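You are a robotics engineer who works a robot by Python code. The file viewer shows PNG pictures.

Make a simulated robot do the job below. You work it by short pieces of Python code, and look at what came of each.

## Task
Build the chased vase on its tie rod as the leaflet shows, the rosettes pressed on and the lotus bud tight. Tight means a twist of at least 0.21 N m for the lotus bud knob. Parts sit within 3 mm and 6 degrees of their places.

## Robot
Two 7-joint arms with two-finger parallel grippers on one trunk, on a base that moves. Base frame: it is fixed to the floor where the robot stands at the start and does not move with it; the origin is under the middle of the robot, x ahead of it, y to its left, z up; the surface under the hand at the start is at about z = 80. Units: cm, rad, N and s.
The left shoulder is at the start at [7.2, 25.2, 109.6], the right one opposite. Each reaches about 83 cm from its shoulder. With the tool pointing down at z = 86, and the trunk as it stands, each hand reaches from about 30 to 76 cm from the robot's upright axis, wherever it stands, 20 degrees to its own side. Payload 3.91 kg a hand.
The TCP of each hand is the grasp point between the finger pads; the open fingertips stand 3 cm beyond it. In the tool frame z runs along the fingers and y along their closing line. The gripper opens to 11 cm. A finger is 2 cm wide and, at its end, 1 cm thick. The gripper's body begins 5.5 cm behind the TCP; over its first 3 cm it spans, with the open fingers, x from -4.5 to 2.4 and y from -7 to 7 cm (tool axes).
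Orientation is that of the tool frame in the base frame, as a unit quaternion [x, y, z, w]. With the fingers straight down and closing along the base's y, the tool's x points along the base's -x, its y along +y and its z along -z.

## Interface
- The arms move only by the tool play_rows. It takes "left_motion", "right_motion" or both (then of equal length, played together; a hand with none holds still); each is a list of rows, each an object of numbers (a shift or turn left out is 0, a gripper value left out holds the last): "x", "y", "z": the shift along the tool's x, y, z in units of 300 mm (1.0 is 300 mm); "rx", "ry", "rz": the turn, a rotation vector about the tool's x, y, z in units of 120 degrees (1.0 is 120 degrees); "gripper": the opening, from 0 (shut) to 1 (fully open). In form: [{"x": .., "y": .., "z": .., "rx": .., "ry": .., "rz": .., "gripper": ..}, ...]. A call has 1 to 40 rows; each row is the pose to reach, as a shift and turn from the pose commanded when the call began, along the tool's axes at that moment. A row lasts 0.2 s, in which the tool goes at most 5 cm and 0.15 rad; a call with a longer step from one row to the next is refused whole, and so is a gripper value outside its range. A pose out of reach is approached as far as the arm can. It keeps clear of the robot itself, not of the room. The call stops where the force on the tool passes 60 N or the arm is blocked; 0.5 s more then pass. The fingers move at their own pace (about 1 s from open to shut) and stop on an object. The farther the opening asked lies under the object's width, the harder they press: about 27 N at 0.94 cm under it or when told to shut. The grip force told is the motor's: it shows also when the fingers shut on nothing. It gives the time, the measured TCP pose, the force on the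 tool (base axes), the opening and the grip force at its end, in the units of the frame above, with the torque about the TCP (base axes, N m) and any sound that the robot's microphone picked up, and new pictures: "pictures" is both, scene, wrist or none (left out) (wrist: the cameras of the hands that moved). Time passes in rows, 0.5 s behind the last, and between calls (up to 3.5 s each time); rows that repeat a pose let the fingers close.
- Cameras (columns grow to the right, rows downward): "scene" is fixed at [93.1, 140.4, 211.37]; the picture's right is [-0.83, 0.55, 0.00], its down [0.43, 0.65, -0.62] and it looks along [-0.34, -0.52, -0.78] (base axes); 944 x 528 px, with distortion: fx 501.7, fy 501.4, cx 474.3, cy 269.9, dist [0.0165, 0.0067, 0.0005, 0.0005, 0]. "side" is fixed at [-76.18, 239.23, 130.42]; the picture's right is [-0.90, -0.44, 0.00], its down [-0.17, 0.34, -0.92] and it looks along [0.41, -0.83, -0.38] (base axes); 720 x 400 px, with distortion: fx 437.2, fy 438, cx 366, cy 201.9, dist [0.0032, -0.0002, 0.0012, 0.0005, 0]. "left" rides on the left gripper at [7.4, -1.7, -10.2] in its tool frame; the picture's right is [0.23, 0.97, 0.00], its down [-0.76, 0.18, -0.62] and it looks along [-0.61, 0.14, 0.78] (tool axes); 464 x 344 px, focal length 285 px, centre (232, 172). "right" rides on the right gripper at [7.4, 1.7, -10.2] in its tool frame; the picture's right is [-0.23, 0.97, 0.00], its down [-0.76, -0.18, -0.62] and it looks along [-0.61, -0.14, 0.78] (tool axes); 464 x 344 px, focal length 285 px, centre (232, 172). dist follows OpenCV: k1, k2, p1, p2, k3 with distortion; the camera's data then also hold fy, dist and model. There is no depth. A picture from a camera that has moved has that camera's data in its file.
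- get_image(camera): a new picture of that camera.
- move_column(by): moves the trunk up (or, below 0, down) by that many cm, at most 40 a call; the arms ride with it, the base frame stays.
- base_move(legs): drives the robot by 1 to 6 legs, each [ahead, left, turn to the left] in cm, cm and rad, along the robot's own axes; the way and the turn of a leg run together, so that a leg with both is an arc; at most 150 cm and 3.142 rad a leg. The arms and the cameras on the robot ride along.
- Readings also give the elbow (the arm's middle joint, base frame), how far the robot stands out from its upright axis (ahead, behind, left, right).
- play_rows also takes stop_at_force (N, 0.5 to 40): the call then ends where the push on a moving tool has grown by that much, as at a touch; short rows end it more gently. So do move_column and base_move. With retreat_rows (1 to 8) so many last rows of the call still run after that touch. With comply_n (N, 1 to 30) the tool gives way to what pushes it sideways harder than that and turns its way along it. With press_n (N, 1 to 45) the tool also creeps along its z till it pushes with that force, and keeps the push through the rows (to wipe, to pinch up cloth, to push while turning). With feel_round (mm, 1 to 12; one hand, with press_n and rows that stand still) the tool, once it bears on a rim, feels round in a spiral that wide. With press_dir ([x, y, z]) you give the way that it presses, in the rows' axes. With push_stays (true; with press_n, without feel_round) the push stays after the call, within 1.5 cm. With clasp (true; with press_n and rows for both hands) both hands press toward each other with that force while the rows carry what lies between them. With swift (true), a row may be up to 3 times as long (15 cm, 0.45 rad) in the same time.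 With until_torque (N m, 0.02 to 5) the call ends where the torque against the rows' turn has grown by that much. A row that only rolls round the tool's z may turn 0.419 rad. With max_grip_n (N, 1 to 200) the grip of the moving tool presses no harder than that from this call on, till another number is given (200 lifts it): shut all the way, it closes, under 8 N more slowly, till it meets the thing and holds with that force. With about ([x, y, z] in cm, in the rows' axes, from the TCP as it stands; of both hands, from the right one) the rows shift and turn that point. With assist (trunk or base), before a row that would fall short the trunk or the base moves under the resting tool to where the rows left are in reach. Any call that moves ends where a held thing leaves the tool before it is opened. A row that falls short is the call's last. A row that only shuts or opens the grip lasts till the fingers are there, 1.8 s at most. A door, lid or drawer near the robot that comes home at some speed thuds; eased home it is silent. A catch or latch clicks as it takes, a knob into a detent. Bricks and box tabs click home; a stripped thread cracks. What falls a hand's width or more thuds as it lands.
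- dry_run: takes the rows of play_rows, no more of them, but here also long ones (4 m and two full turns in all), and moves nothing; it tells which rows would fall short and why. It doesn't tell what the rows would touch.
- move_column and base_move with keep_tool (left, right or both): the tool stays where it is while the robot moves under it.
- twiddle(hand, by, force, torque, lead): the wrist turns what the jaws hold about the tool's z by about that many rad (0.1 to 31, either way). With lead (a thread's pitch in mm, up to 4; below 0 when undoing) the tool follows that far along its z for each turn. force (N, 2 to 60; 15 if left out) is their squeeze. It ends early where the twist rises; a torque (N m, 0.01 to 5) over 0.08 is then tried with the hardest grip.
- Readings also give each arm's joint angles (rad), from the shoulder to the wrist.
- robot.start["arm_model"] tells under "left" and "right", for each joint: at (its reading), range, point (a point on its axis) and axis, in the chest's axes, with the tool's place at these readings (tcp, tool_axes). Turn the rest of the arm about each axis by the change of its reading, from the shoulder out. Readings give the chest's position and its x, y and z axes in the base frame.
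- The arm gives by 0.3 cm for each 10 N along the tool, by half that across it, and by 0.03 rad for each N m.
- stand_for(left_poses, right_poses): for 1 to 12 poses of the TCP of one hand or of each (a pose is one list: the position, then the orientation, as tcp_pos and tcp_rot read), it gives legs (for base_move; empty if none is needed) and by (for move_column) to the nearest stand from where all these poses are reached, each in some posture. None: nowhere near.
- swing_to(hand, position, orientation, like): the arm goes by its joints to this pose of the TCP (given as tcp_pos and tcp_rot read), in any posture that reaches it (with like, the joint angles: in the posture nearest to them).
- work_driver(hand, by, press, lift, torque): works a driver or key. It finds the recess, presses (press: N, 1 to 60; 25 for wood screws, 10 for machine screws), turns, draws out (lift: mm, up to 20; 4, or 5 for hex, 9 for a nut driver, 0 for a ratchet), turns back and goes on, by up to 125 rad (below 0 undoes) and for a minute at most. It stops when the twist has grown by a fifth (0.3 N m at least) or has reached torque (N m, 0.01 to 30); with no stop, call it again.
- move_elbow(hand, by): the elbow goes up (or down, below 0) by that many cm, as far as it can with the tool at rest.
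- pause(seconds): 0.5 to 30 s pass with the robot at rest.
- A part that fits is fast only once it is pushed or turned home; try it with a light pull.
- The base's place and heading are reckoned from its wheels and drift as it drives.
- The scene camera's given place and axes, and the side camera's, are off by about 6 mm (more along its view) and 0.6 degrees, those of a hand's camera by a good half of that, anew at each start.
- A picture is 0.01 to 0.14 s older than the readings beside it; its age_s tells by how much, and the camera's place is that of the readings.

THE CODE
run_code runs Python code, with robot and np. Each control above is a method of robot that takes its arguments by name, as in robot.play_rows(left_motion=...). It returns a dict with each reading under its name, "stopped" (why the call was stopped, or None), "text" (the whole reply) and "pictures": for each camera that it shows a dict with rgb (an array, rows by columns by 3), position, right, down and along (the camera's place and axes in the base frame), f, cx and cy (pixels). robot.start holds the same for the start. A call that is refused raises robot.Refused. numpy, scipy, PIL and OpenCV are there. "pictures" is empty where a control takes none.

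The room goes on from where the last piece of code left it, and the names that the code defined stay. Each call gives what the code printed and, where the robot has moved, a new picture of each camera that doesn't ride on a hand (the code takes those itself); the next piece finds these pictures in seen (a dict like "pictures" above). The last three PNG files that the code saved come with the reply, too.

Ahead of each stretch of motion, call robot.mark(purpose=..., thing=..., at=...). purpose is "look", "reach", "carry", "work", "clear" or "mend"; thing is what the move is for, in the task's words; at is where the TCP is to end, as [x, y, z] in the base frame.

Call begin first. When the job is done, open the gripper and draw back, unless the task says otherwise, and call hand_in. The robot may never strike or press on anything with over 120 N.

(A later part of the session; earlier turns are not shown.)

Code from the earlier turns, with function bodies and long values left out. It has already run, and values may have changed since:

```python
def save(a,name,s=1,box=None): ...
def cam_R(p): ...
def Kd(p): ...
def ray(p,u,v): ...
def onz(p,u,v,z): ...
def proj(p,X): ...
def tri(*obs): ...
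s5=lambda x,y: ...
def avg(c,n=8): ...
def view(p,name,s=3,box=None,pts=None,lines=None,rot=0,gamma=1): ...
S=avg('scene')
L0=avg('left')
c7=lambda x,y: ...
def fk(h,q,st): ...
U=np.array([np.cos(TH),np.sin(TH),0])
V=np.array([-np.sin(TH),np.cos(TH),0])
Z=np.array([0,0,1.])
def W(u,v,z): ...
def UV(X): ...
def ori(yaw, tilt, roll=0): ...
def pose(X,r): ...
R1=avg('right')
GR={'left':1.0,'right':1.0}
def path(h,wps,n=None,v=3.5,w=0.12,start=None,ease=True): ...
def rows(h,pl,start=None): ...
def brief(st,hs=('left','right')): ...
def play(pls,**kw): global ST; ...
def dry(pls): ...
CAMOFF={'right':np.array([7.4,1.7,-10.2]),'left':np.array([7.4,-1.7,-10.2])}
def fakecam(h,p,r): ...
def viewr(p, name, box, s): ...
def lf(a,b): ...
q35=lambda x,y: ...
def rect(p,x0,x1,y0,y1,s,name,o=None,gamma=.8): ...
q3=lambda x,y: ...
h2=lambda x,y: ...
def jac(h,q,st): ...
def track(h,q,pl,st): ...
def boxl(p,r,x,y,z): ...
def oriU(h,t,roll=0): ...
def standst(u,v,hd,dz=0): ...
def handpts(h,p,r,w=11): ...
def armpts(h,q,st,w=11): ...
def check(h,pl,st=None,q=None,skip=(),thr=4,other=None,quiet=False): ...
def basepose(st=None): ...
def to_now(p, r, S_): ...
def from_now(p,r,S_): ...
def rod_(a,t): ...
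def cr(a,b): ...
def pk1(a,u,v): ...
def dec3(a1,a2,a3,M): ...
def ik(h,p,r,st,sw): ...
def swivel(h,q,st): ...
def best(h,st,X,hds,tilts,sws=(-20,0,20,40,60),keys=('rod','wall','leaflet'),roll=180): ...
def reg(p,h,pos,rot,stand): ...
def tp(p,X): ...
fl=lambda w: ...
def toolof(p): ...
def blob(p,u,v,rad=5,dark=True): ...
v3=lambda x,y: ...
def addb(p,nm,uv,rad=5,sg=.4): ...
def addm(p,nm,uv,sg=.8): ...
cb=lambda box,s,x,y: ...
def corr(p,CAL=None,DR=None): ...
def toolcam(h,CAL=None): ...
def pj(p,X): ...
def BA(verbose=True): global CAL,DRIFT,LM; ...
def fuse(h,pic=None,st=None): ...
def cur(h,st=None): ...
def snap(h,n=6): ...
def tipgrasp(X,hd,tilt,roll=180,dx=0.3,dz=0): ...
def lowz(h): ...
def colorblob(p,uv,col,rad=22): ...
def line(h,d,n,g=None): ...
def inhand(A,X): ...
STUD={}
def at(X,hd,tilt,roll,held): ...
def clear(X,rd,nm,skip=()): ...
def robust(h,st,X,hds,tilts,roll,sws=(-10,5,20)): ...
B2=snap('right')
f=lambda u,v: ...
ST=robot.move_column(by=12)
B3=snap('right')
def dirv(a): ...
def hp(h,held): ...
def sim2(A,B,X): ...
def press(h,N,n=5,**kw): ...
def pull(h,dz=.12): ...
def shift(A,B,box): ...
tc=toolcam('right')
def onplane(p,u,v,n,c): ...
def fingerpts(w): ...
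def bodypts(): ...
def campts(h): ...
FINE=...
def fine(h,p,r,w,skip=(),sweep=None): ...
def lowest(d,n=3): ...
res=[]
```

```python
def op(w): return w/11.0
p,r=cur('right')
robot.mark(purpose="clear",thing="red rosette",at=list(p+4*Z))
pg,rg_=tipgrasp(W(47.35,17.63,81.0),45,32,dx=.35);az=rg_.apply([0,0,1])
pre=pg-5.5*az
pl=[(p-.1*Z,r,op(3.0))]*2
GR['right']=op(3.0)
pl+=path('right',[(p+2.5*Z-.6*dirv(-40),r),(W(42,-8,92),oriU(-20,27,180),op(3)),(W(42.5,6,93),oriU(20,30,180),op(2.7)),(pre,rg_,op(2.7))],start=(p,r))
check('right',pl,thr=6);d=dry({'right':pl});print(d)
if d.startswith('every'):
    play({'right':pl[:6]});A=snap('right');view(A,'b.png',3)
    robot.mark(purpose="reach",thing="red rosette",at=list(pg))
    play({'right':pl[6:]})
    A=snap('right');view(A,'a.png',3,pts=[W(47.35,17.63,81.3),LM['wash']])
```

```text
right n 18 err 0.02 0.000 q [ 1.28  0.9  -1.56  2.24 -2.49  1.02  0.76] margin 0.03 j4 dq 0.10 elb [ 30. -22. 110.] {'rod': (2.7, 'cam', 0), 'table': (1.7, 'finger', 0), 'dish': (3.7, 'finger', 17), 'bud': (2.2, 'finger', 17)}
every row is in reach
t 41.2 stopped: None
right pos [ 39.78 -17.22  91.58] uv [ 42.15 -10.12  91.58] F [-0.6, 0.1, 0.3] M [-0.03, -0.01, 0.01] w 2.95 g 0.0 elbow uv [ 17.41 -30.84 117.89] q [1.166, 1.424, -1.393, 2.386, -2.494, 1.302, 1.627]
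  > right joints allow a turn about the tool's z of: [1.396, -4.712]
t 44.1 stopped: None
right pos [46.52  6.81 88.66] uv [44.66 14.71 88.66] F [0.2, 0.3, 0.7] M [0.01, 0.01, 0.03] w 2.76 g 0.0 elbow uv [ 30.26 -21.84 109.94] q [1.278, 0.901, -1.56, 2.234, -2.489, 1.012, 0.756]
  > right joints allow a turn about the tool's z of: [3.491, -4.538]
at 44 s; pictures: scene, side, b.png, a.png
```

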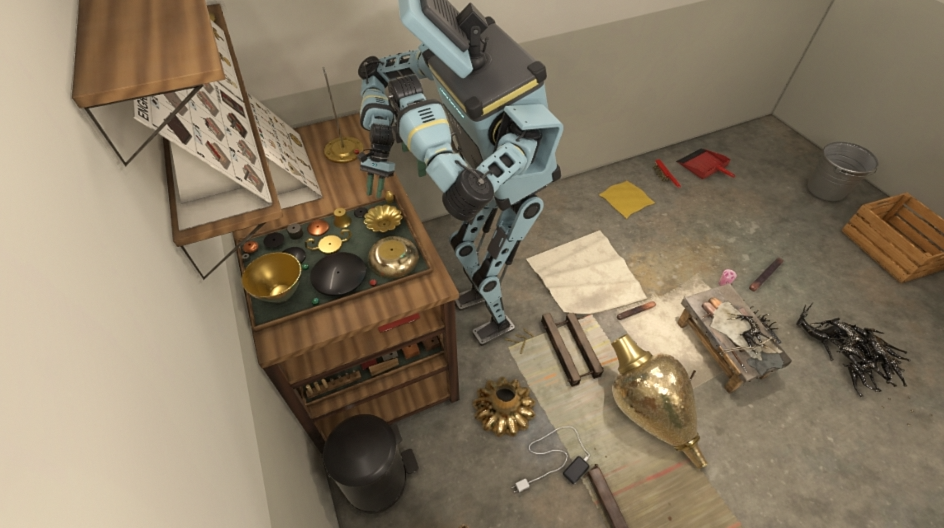

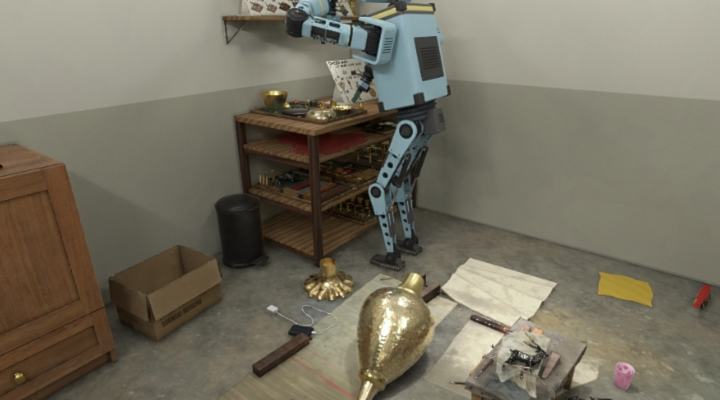

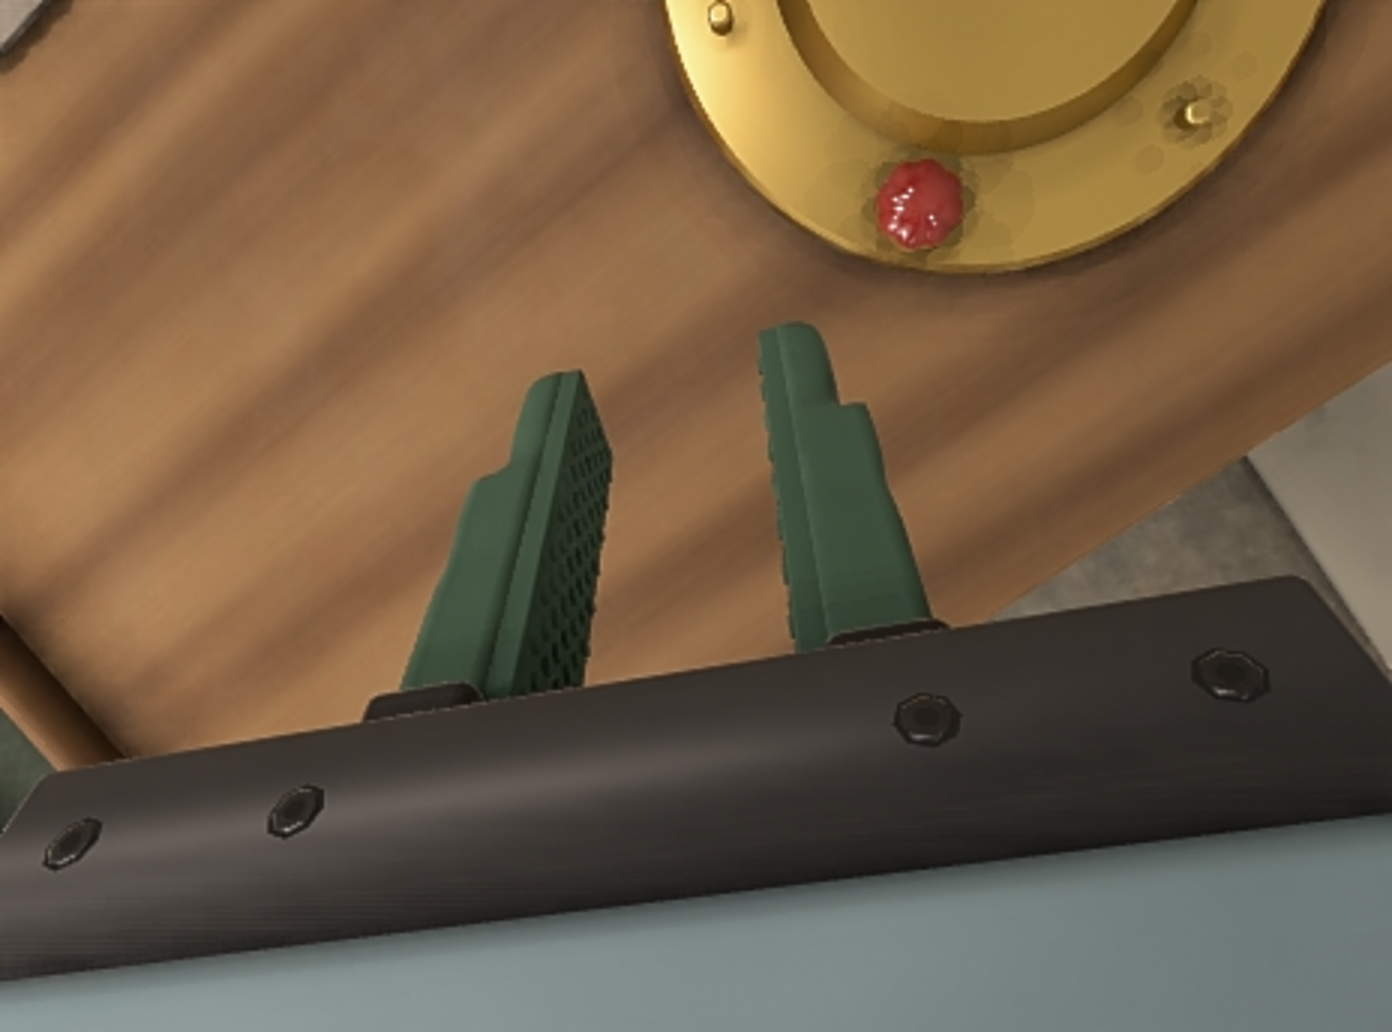

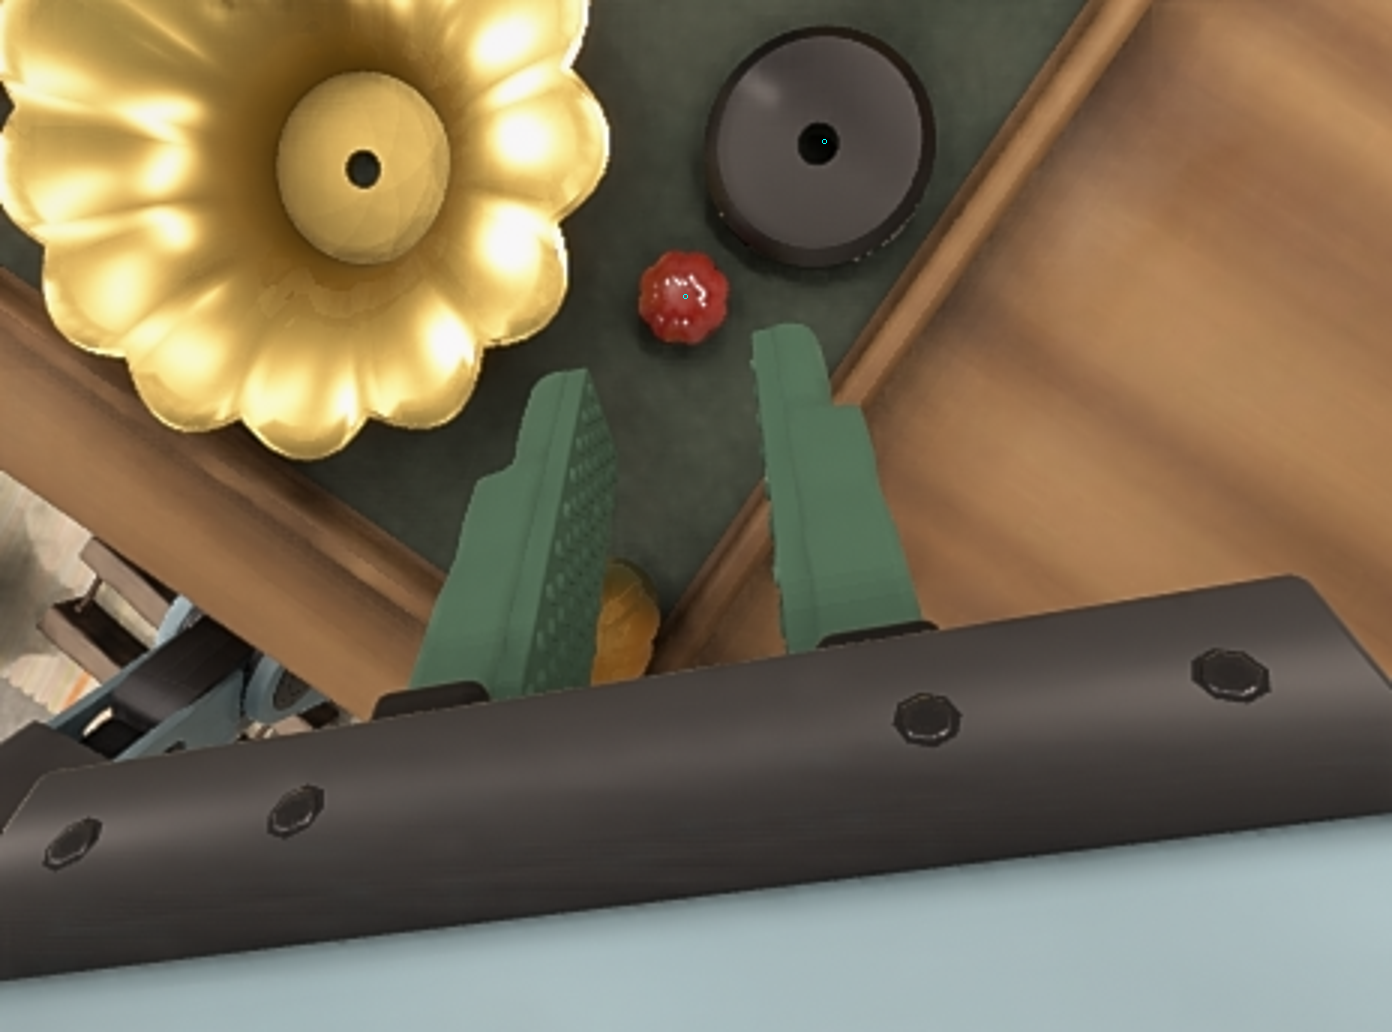

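```python
uv,dd=colorblob(A,v3(684,297),'r');X=onz(A,*uv,81.35);print(UV(X))
pg,rg_=tipgrasp(np.r_[X[:2],80.98],45,32,dx=.35)
pl=path('right',[(pg-1.6*az-.25*dirv(45),rg_),(pg,rg_)],v=.8)
play({'right':pl},stop_at_force=2.5)
A=snap('right');print(lowz('right'));view(A,'a.png',3,pts=[X,LM['wash'],LM['dish']])
```

```text
[47.3  17.65 81.35]
t 47.3 stopped: stopped in row 9 (right hand): the force on the tool changed by as much as was asked; the commanded pose now lies on the row's line, as far along as the tool got
right pos [48.66  8.53 84.14] uv [46.47 16.77 84.14] F [0.4, 1.2, 0.3] M [-0.04, 0.02, 0.02] w 2.76 g 0.0 elbow uv [ 30.89 -19.36 106.9 ] q [1.208, 0.794, -1.571, 2.068, -2.557, 0.948, 0.733]
  > right joints allow a turn about the tool's z of: [3.316, -4.712]
  > stopped in row 9 (right hand): the force on the tool changed by as much as was asked; the commanded pose now lies on the row's line, as far along as the tool got
81.08760605337524
at 47 s; pictures: scene, side, a.png
```

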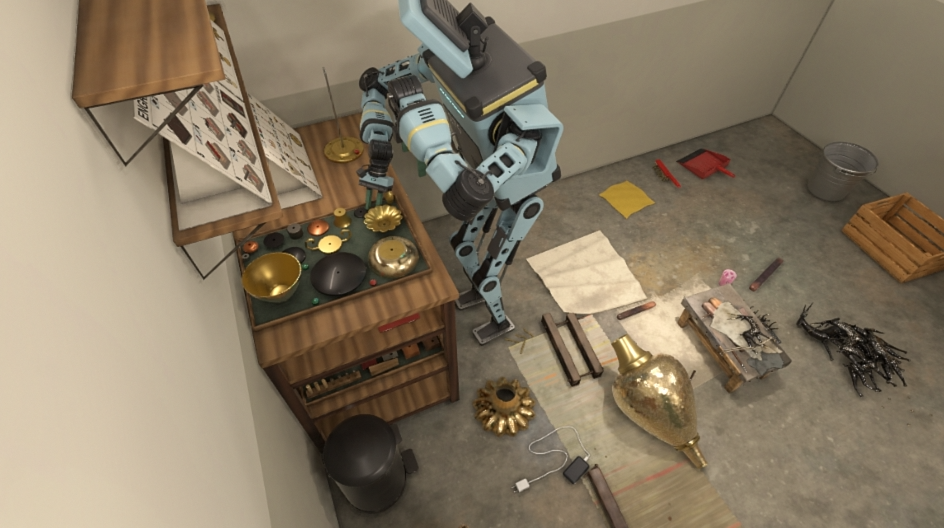

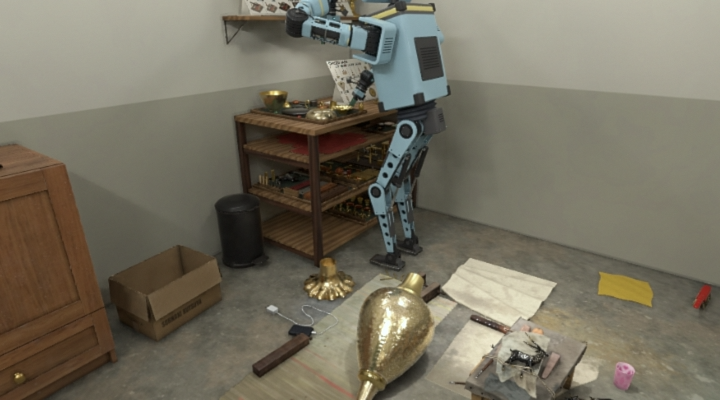

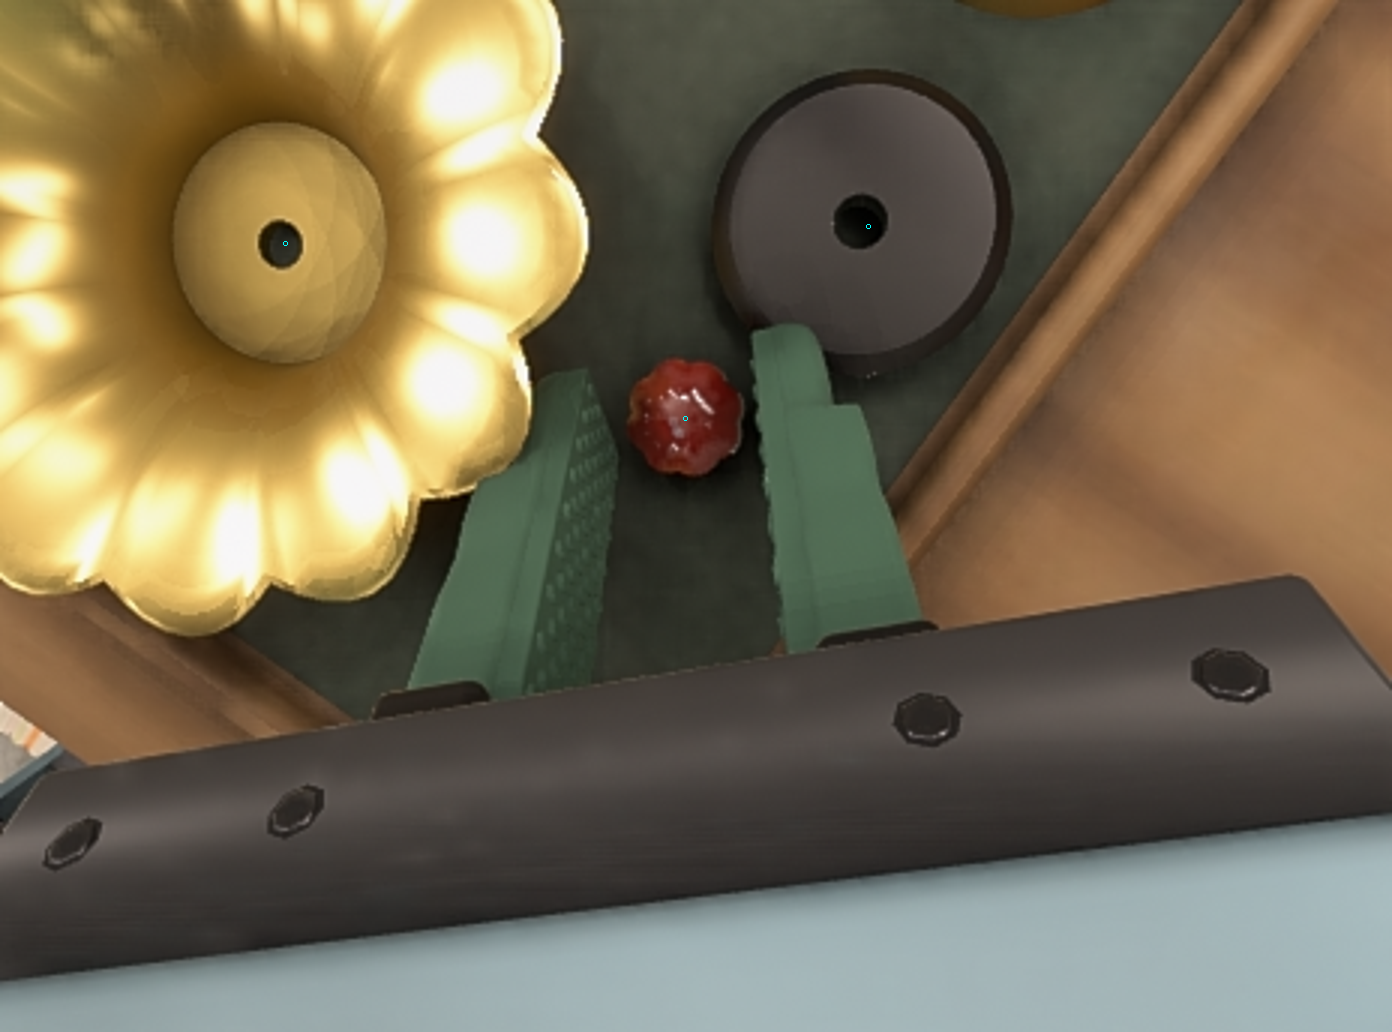

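```python
p,r=cur('right')
play({'right':[(p,r,op(2.3)),(p-.1*Z,r,op(2.1)),(p-.1*Z,r,0)]})
A=snap('right');print(lowz('right'));view(A,'a.png',6,(150,70,320,220));print(colorblob(A,(229,140),'r',25))
```

```text
t 48.5 stopped: None
right pos [48.58  8.49 83.99] uv [46.4  16.72 83.99] F [0.9, -0.1, 1.5] M [0.01, -0.01, 0.01] w 1.98 g 27.0 elbow uv [ 30.89 -19.36 106.9 ] q [1.206, 0.792, -1.571, 2.065, -2.559, 0.946, 0.731]
  > right joints allow a turn about the tool's z of: [3.316, -4.538]
80.96158065531705
((226.70242424242423, 139.18681818181818), np.float64(38.424103185095554))
at 49 s; pictures: scene, side, a.png
```

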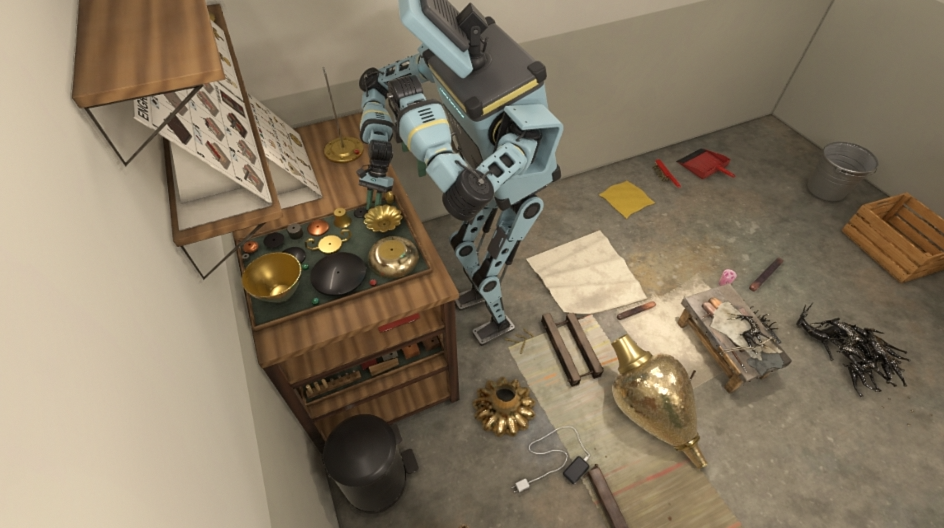

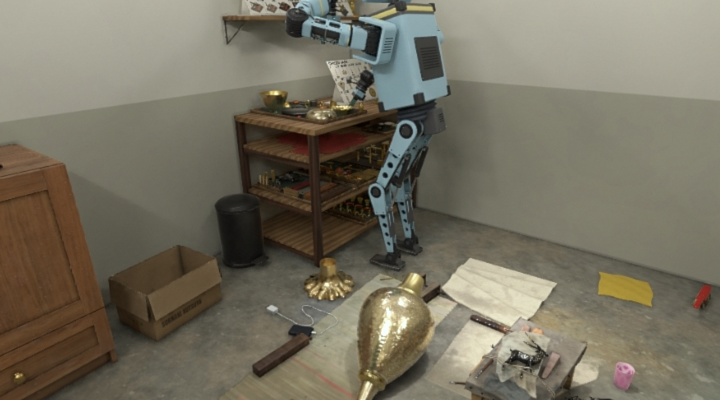

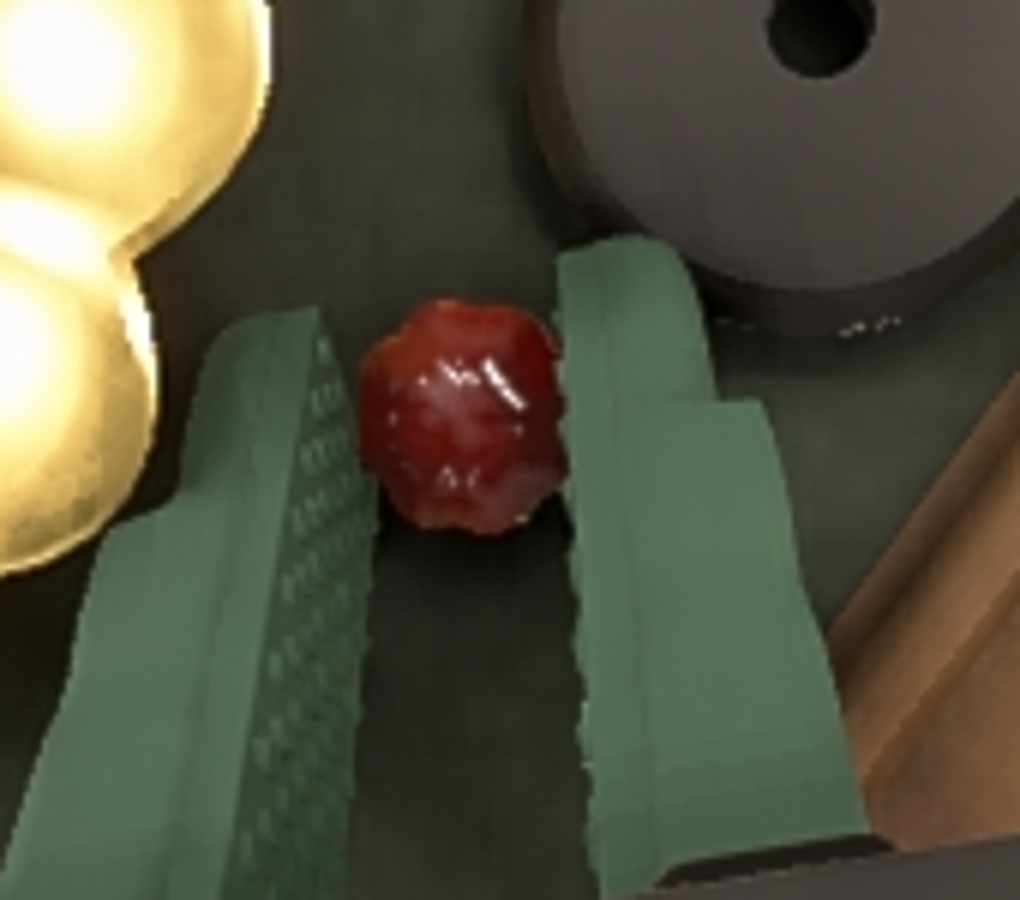

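```python
Xr=onz(A,227.4,138.9,81.25);Xr[2]=80.8;held=inhand(A,Xr);print('held',held)
for a in STUD: STUD[a]=STUD[a]+W(-.03,-.15,0)
p,r=cur('right');hd=20
w2=at(STUD[250]-2.3*dirv(hd)+2.0*Z,hd,32,180,held)
pl=path('right',[(p-2.5*az,r),(p-6*az,r),at(W(43,3,89),25,32,180,held),at(W(41.5,-14,88),5,32,180,held),at(W(41,-25,86),12,32,180,held),w2]);check('right',pl,thr=7)
d=dry({'right':pl});print(d)
```

```text
held [-0.66 -0.07  3.34]
right n 17 err 0.03 0.000 q [ 0.93  1.71 -1.41  1.74 -1.1   0.31 -0.68] margin 0.05 j4 dq 0.58 elb [ 10. -32. 124.] {'rod': (5.2, 'cam', 12), 'wall': (4.7, 'fore', 16), 'table': (2.5, 'finger', 0), 'dish': (1.0, 'finger', 0), 'wash': (3.6, 'finger', 0), 'bud': (1.9, 'finger', 0)}
every row is in reach
at 49 s; pictures: scene, side
```

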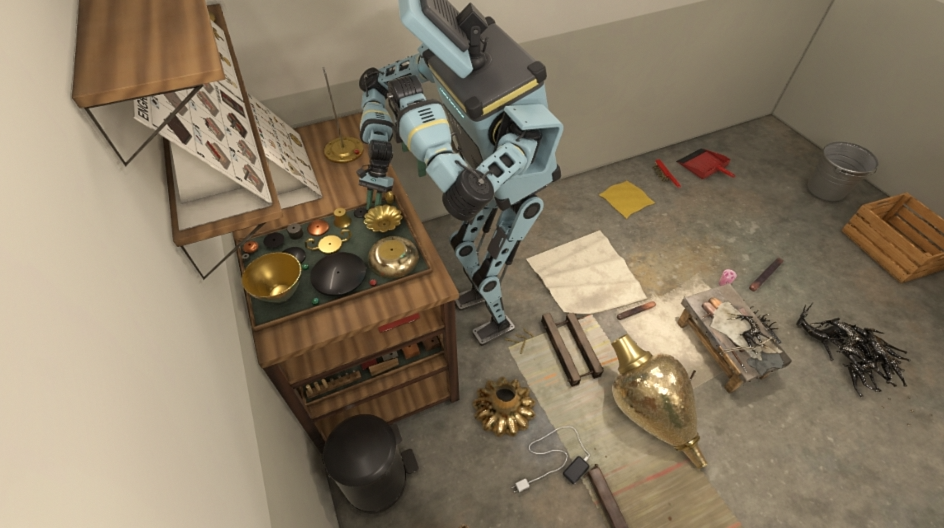

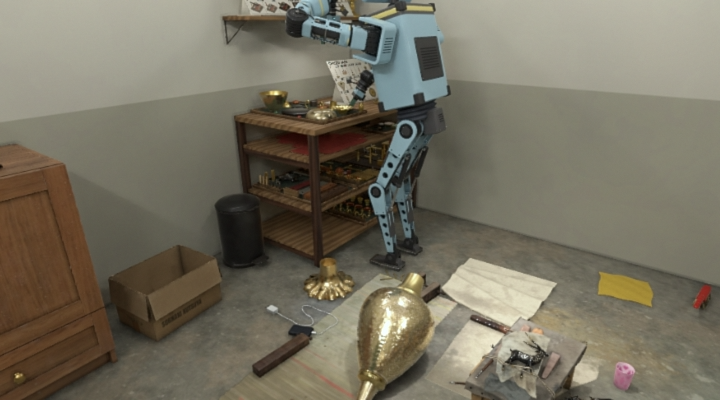

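```python
hd=32
w2=at(STUD[250]-2.3*dirv(hd)+2.0*Z,hd,32,180,held)
pl=path('right',[(p-2.5*az,r),(p-6*az,r),at(W(43.5,3,88),42,32,180,held),at(W(41,-14,88),38,32,180,held),at(W(40.5,-25,86),35,32,180,held),w2],v=3)
q=check('right',pl,thr=7);print(np.array([t[0][4:] for t in track('right',ST['right_joint angles'],pl,ST)]).T)
check('right',path('right',[at(STUD[250]-.4*Z,hd,32,180,held)],start=w2),q=q,thr=6)
d=dry({'right':pl});print(d)
```

```text
right n 20 err 0.02 0.000 q [ 1.37  1.68 -1.78  1.62 -0.9   0.5  -1.09] margin 0.16 j4 dq 0.20 elb [ 10. -32. 122.] {'rod': (4.8, 'rail', 12), 'wall': (3.6, 'fore', 19), 'table': (2.3, 'finger', 0), 'dish': (0.9, 'finger', 0), 'wash': (3.4, 'finger', 0), 'bud': (1.9, 'finger', 0)}
[[-2.55 -2.52 -2.49 -2.47 -2.44 -2.39 -2.33 -2.28 -2.22 -2.13 -2.03 -1.89 -1.73 -1.56 -1.38 -1.22 -1.09 -1.   -0.93 -0.9 ]
 [ 0.96  1.    1.03  1.01  0.96  0.89  0.82  0.75  0.68  0.62  0.56  0.51  0.48  0.46  0.45  0.46  0.48  0.49  0.5   0.5 ]
 [ 0.73  0.74  0.74  0.74  0.7   0.63  0.56  0.48  0.39  0.27  0.14 -0.02 -0.2  -0.39 -0.59 -0.78 -0.93 -1.02 -1.07 -1.09]]
right n 3 err 0.01 0.000 q [ 1.36  1.58 -1.8   1.57 -0.89  0.45 -1.09] margin 0.77 j3 dq 0.03 elb [ 13. -32. 121.] {'rod': (5.9, 'finger', 2), 'wall': (3.9, 'fore', 0), 'table': (1.8, 'finger', 2)}
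every row is in reach
at 49 s; pictures: scene, side
```

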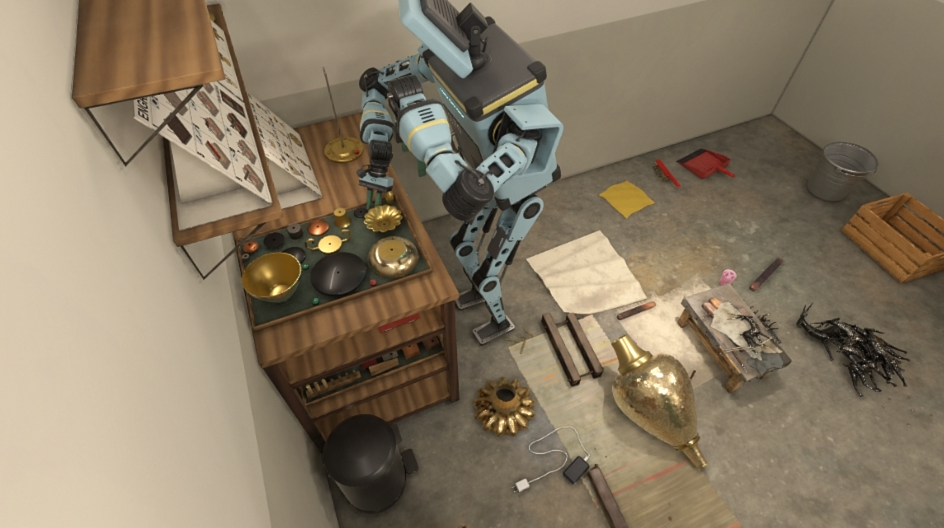

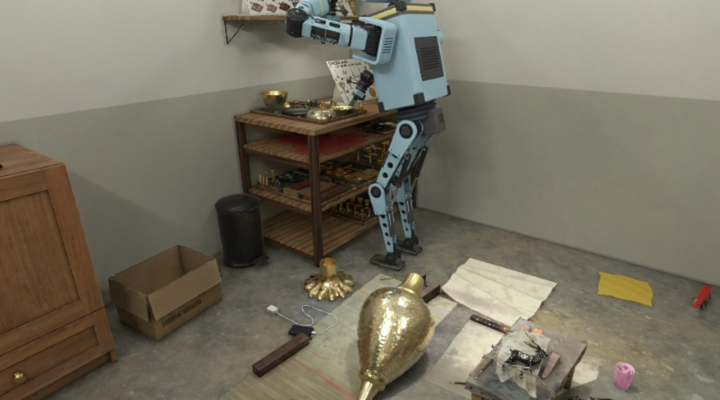

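```python
robot.mark(purpose="carry",thing="red rosette",at=list(at(STUD[250],hd,32,180,held)[0]))
play({'right':pl})
F1=snap('right');view(F1,'a.png',3,pts=list(STUD.values()));print(colorblob(F1,(229,140),'r',25),clear(*armpts('right',ST['right_joint angles'],ST))['wall'])
c=pj(F1,STUD[250]);view(F1,'b.png',10,(c[0]-40,c[1]-25,c[0]+40,c[1]+75));print(c)
```

```text
t 52.9 stopped: None
right pos [ 36.87 -37.08  86.49] uv [ 42.7  -30.19  86.49] F [0.6, -0.4, -0.1] M [0.0, 0.02, -0.02] w 1.98 g 27.0 elbow uv [ 10.59 -31.82 122.46] q [1.307, 1.676, -1.724, 1.621, -0.866, 0.489, -1.124]
  > right joints allow a turn about the tool's z of: [4.189, -1.92]
((226.57360905957657, 138.80649926144756), np.float64(36.95795819674078)) (3.7, 'fore')
[226.23  99.62]
at 53 s; pictures: scene, side, a.png, b.png
```

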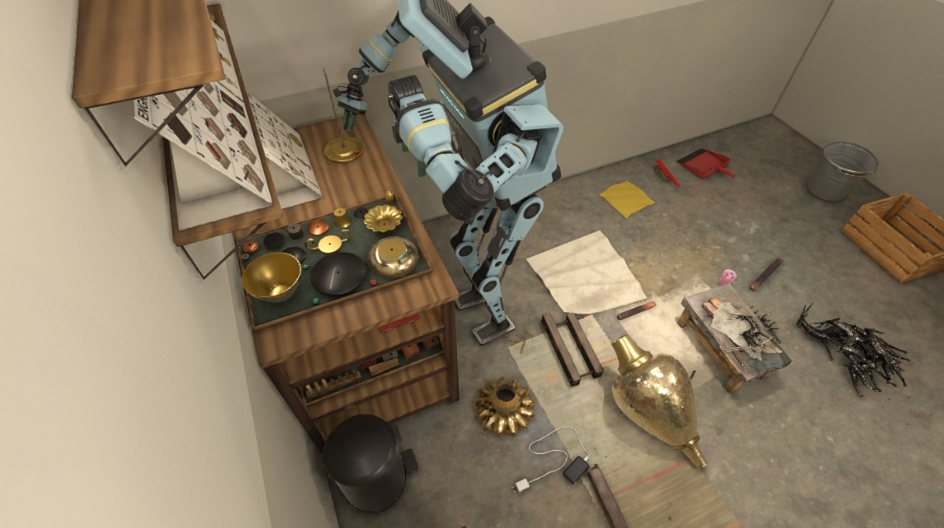

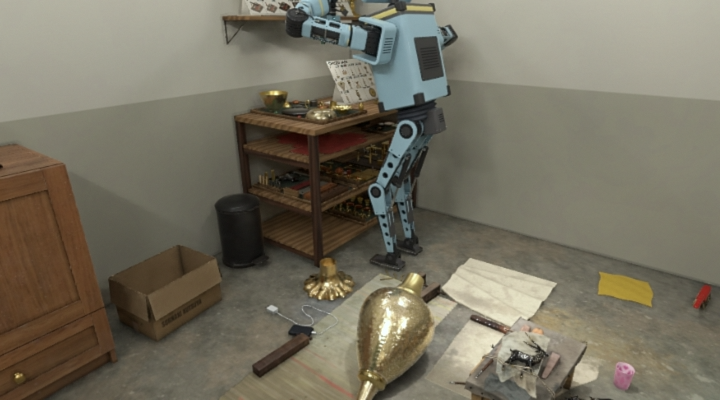

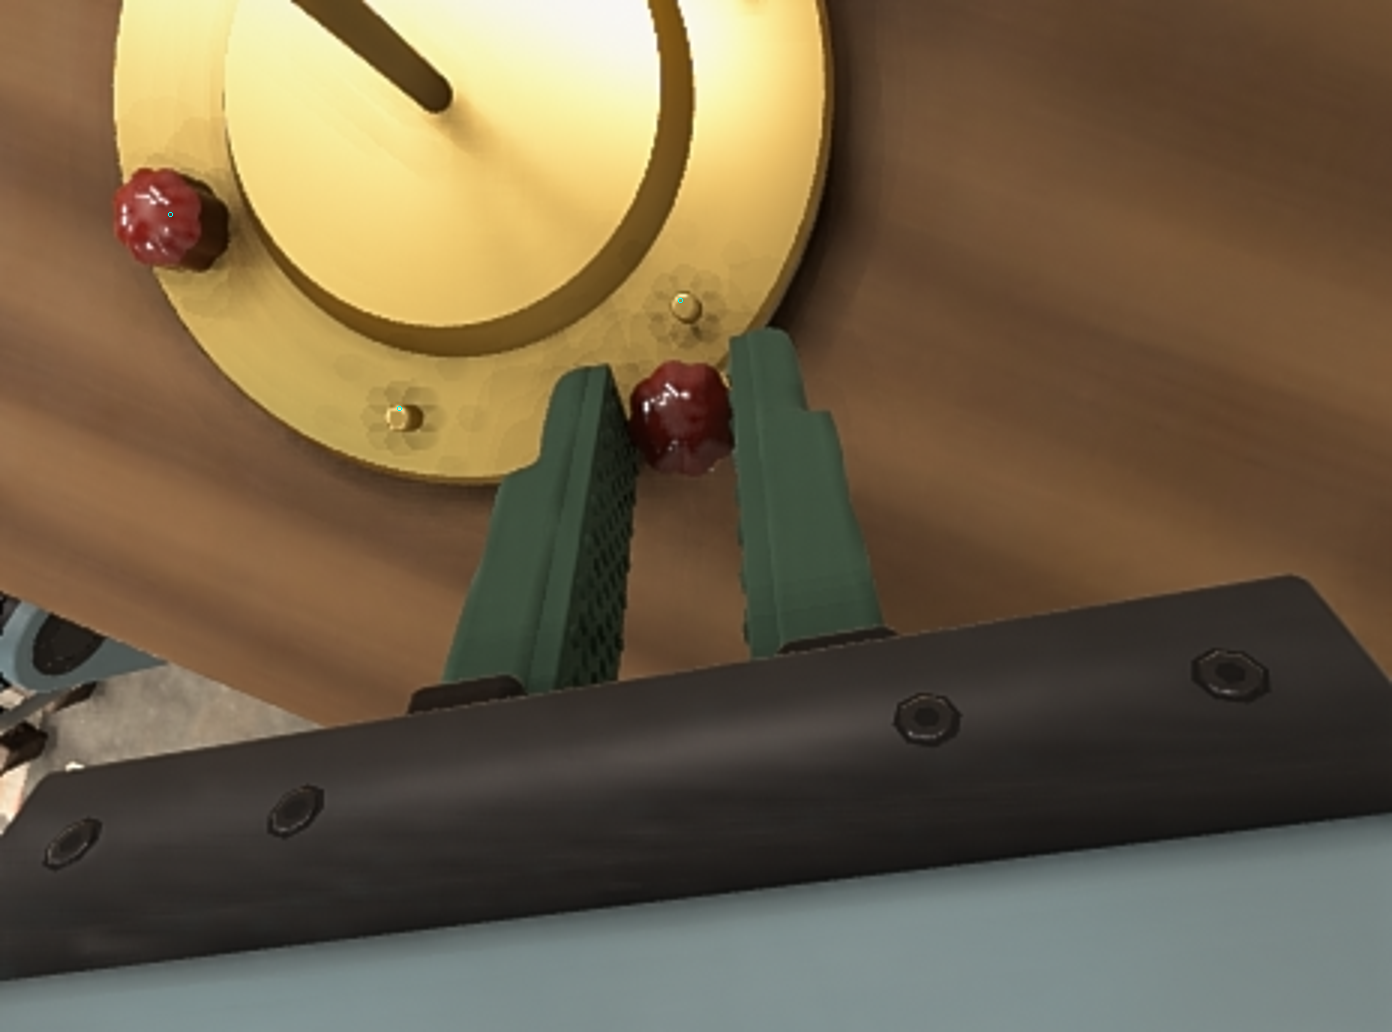

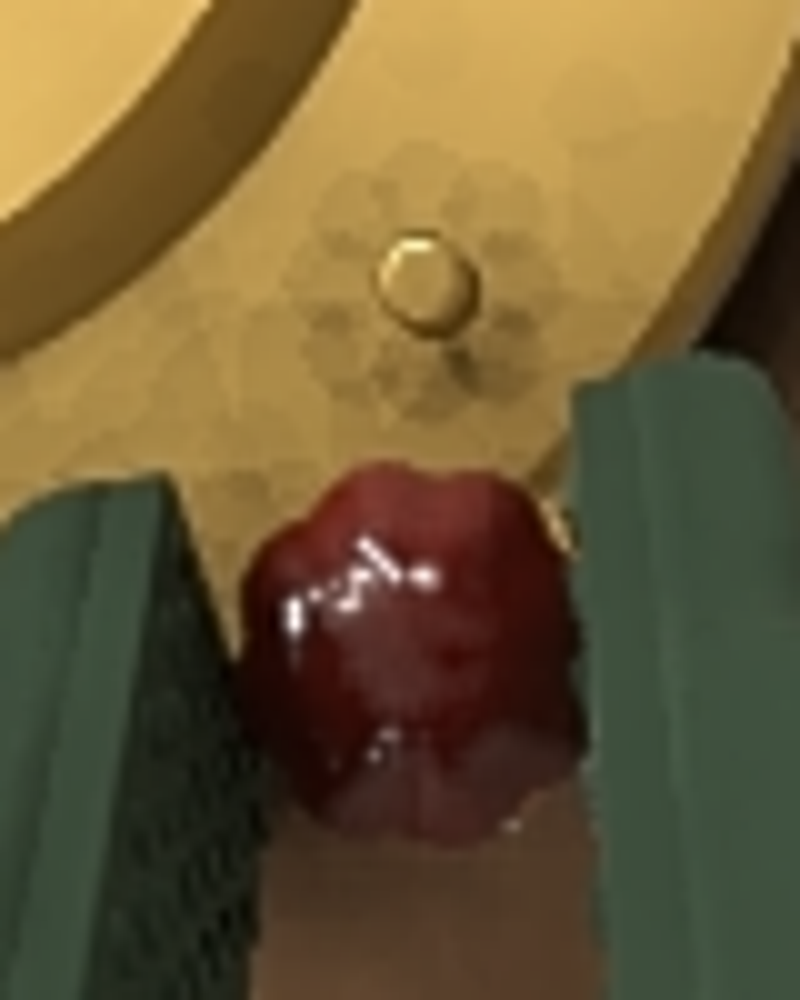

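```python
Xs=onz(F1,*cb((186,74),10,424,280),81.5);print(UV(Xs));ref=onz(F1,*v3(399,416),81.5)
p,r=cur('right');tg=Xs+.45*Z-r.apply(held)
play({'right':path('right',[(np.r_[tg[:2],p[2]-.8],r),(tg,r)],v=1.2)});F2=snap('right')
c=pj(F2,ref);view(F2,'a.png',10,(c[0]-20,c[1]-20,c[0]+20,c[1]+20),pts=[ref]);print(c,UV(hp('right',held)))
view(F2,'b.png',3,pts=[ref,Xs])
```

```text
[ 45.67 -28.43  81.5 ]
t 54.4 stopped: None
right pos [ 38.88 -36.32  85.11] uv [ 44.55 -29.09  85.11] F [0.2, -0.1, -0.4] M [-0.01, 0.03, -0.02] w 1.98 g 26.2 elbow uv [ 12.34 -31.85 121.02] q [1.286, 1.606, -1.712, 1.583, -0.89, 0.461, -1.086]
  > right joints allow a turn about the tool's z of: [4.014, -1.92]
[127.09 174.73] [ 45.62 -28.47  81.95]
at 54 s; pictures: scene, side, a.png, b.png
```

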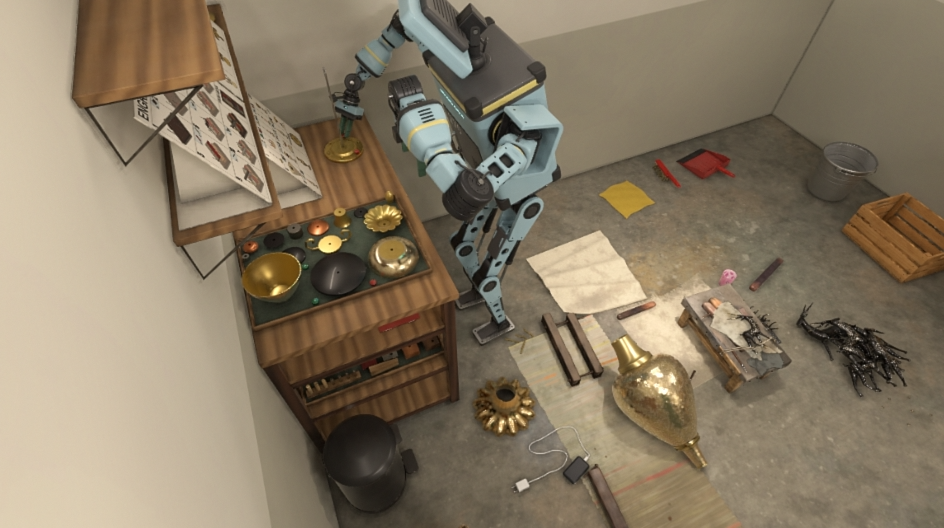

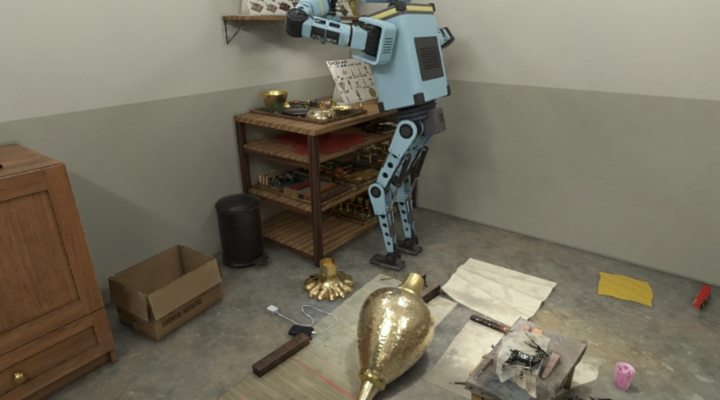

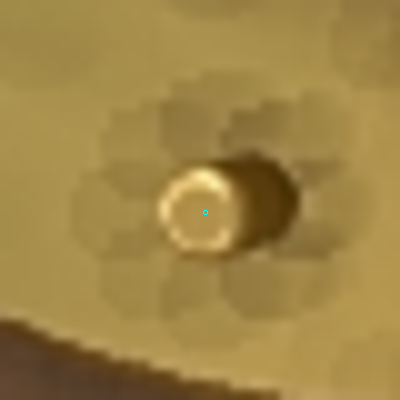

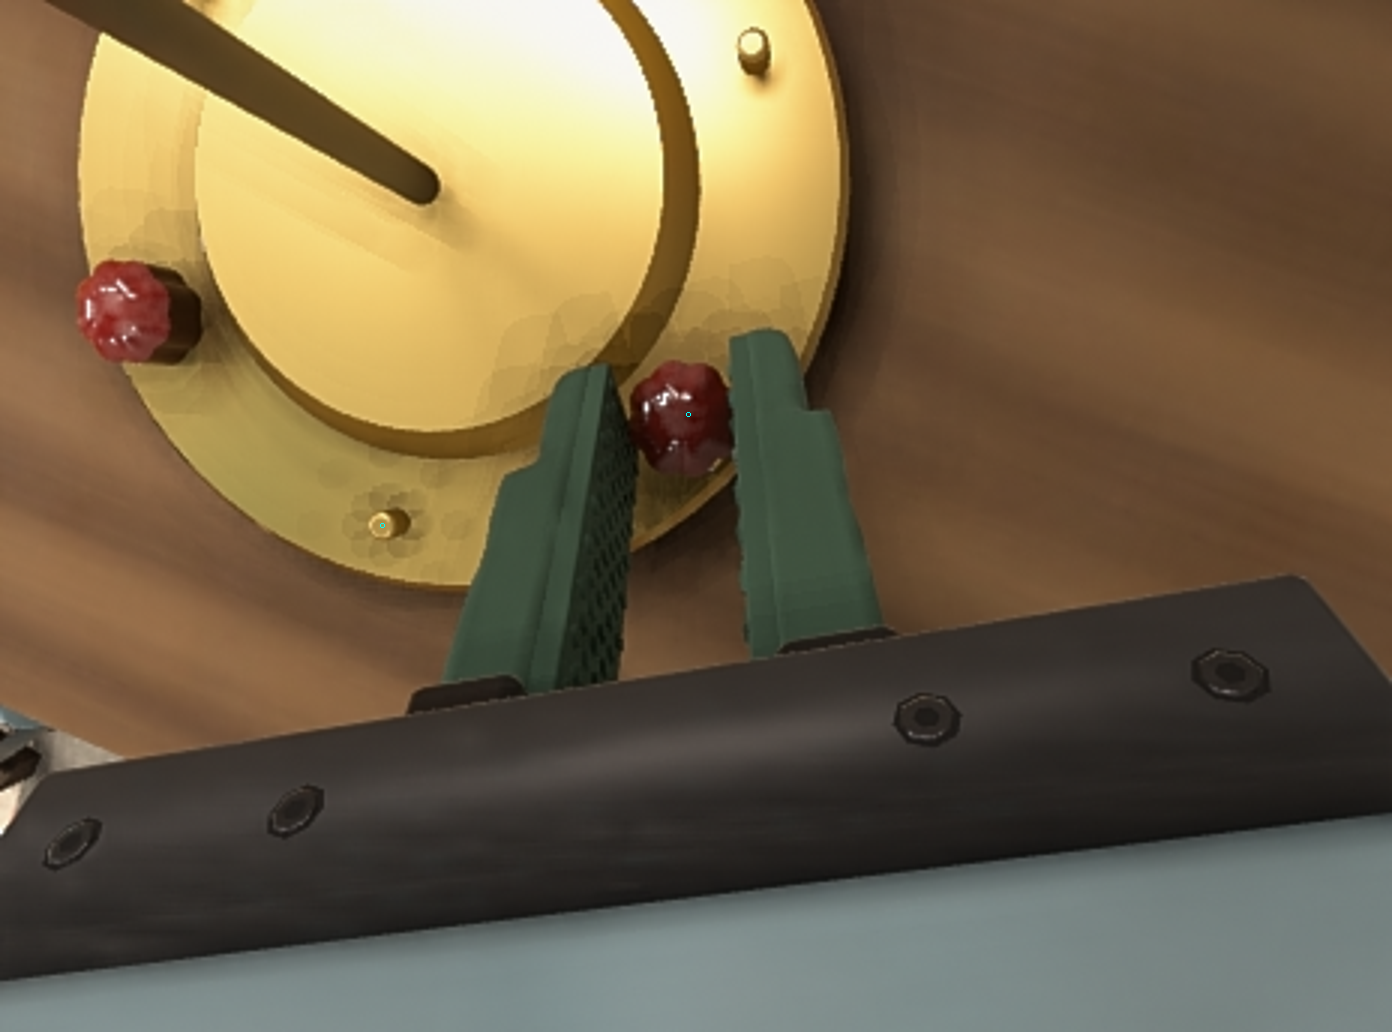

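```python
def descend(h,d,depth,step=.15,F=4):
    p,r=cur(h);d=np.array([d[0],d[1],0]);n=int(np.ceil(depth/step))
    return play({h:[(p+d-step*(i+1)*Z,r,None) for i in range(n)]},stop_at_force=F)
d=Xs-hp('right',held)
robot.mark(purpose="work",thing="red rosette onto its stud",at=list(cur('right')[0]-.9*Z))
descend('right',d,1.6);F3=snap('right');print('rosette at',UV(hp('right',held)),colorblob(F3,(229,140),'r',25))
```

```text
t 56.4 stopped: stopped in row 8 (right hand): the force on the tool changed by as much as was asked; the commanded pose now lies on the row's line, as far along as the tool got
right pos [ 39.03 -36.47  84.53] uv [ 44.72 -29.22  84.53] F [-0.4, -0.6, 0.2] M [0.0, -0.01, -0.03] w 1.98 g 27.3 elbow uv [ 12.58 -31.69 120.42] q [1.276, 1.59, -1.719, 1.567, -0.864, 0.447, -1.112]
  > right joints allow a turn about the tool's z of: [4.014, -1.92]
  > heard: snap
  > stopped in row 8 (right hand): the force on the tool changed by as much as was asked; the commanded pose now lies on the row's line, as far along as the tool got
rosette at [ 45.74 -28.52  81.26] ((226.65885035010584, 138.6015306953265), np.float64(37.099316808444435))
at 56 s; pictures: scene, side
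```

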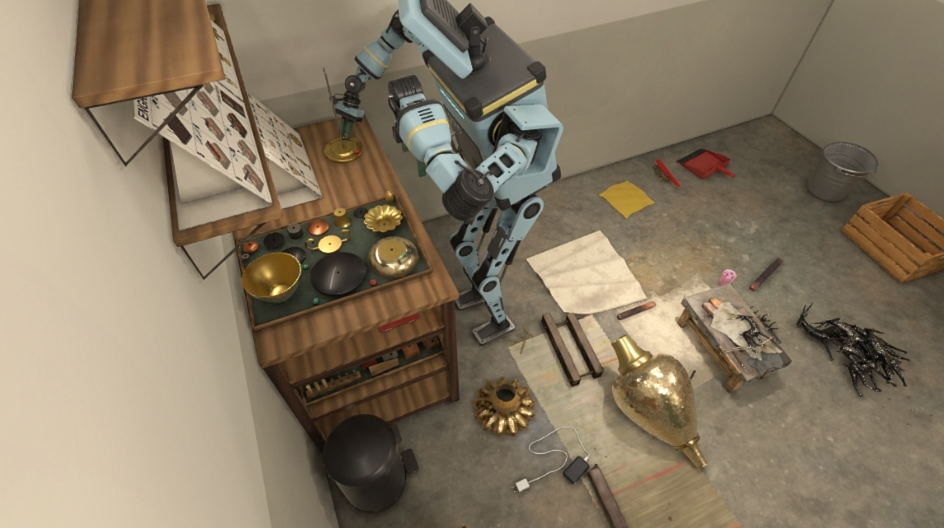

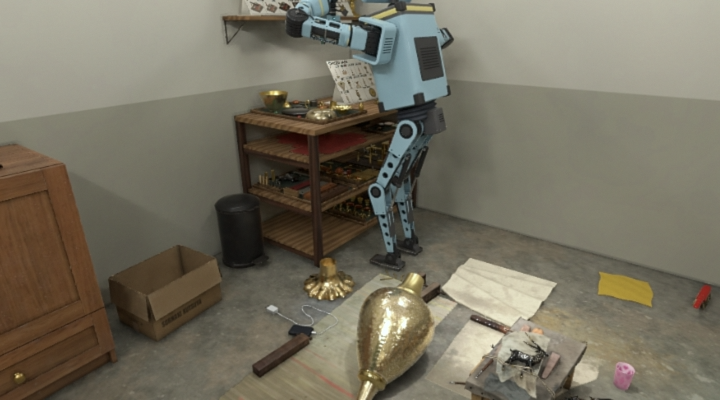

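```python
def presspull(h,down=.5,up=.11):
    p,r=cur(h)
    play({h:[(p-down*.5*Z,r,None)]+[(p-down*Z,r,None)]*3});Fz=ST[h+'_ft_force'][2];snap(h);print('held at',UV(hp(h,held)))
    p,r=cur(h);u=Fz/24+up
    play({h:[(p+u*.6*Z,r,None)]+[(p+u*Z,r,None)]*4});A=snap(h);print('held at',UV(hp(h,held)));return A
F4=presspull('right');print(colorblob(F4,(229,140),'r',25))
```

```text
t 57.3 stopped: None
right pos [ 39.03 -36.48  84.53] uv [ 44.72 -29.23  84.53] F [-1.5, 0.4, 11.4] M [0.07, -0.14, 0.06] w 1.98 g 27.2 elbow uv [ 13.09 -31.78 120.7 ] q [1.272, 1.587, -1.717, 1.56, -0.855, 0.449, -1.121]
  > right joints allow a turn about the tool's z of: [4.014, -1.745]
held at [ 45.74 -28.52  81.25]
t 58.3 stopped: None
right pos [ 39.05 -36.47  84.54] uv [ 44.74 -29.21  84.54] F [0.1, -0.8, -2.9] M [-0.07, 0.02, 0.01] w 1.98 g 27.1 elbow uv [ 13.06 -31.75 120.53] q [1.272, 1.588, -1.712, 1.567, -0.885, 0.456, -1.091]
  > right joints allow a turn about the tool's z of: [4.014, -1.92]
held at [ 45.73 -28.49  81.28]
((226.5352738036507, 138.60467028449267), np.float64(36.922531628339996))
at 58 s; pictures: scene, side
```

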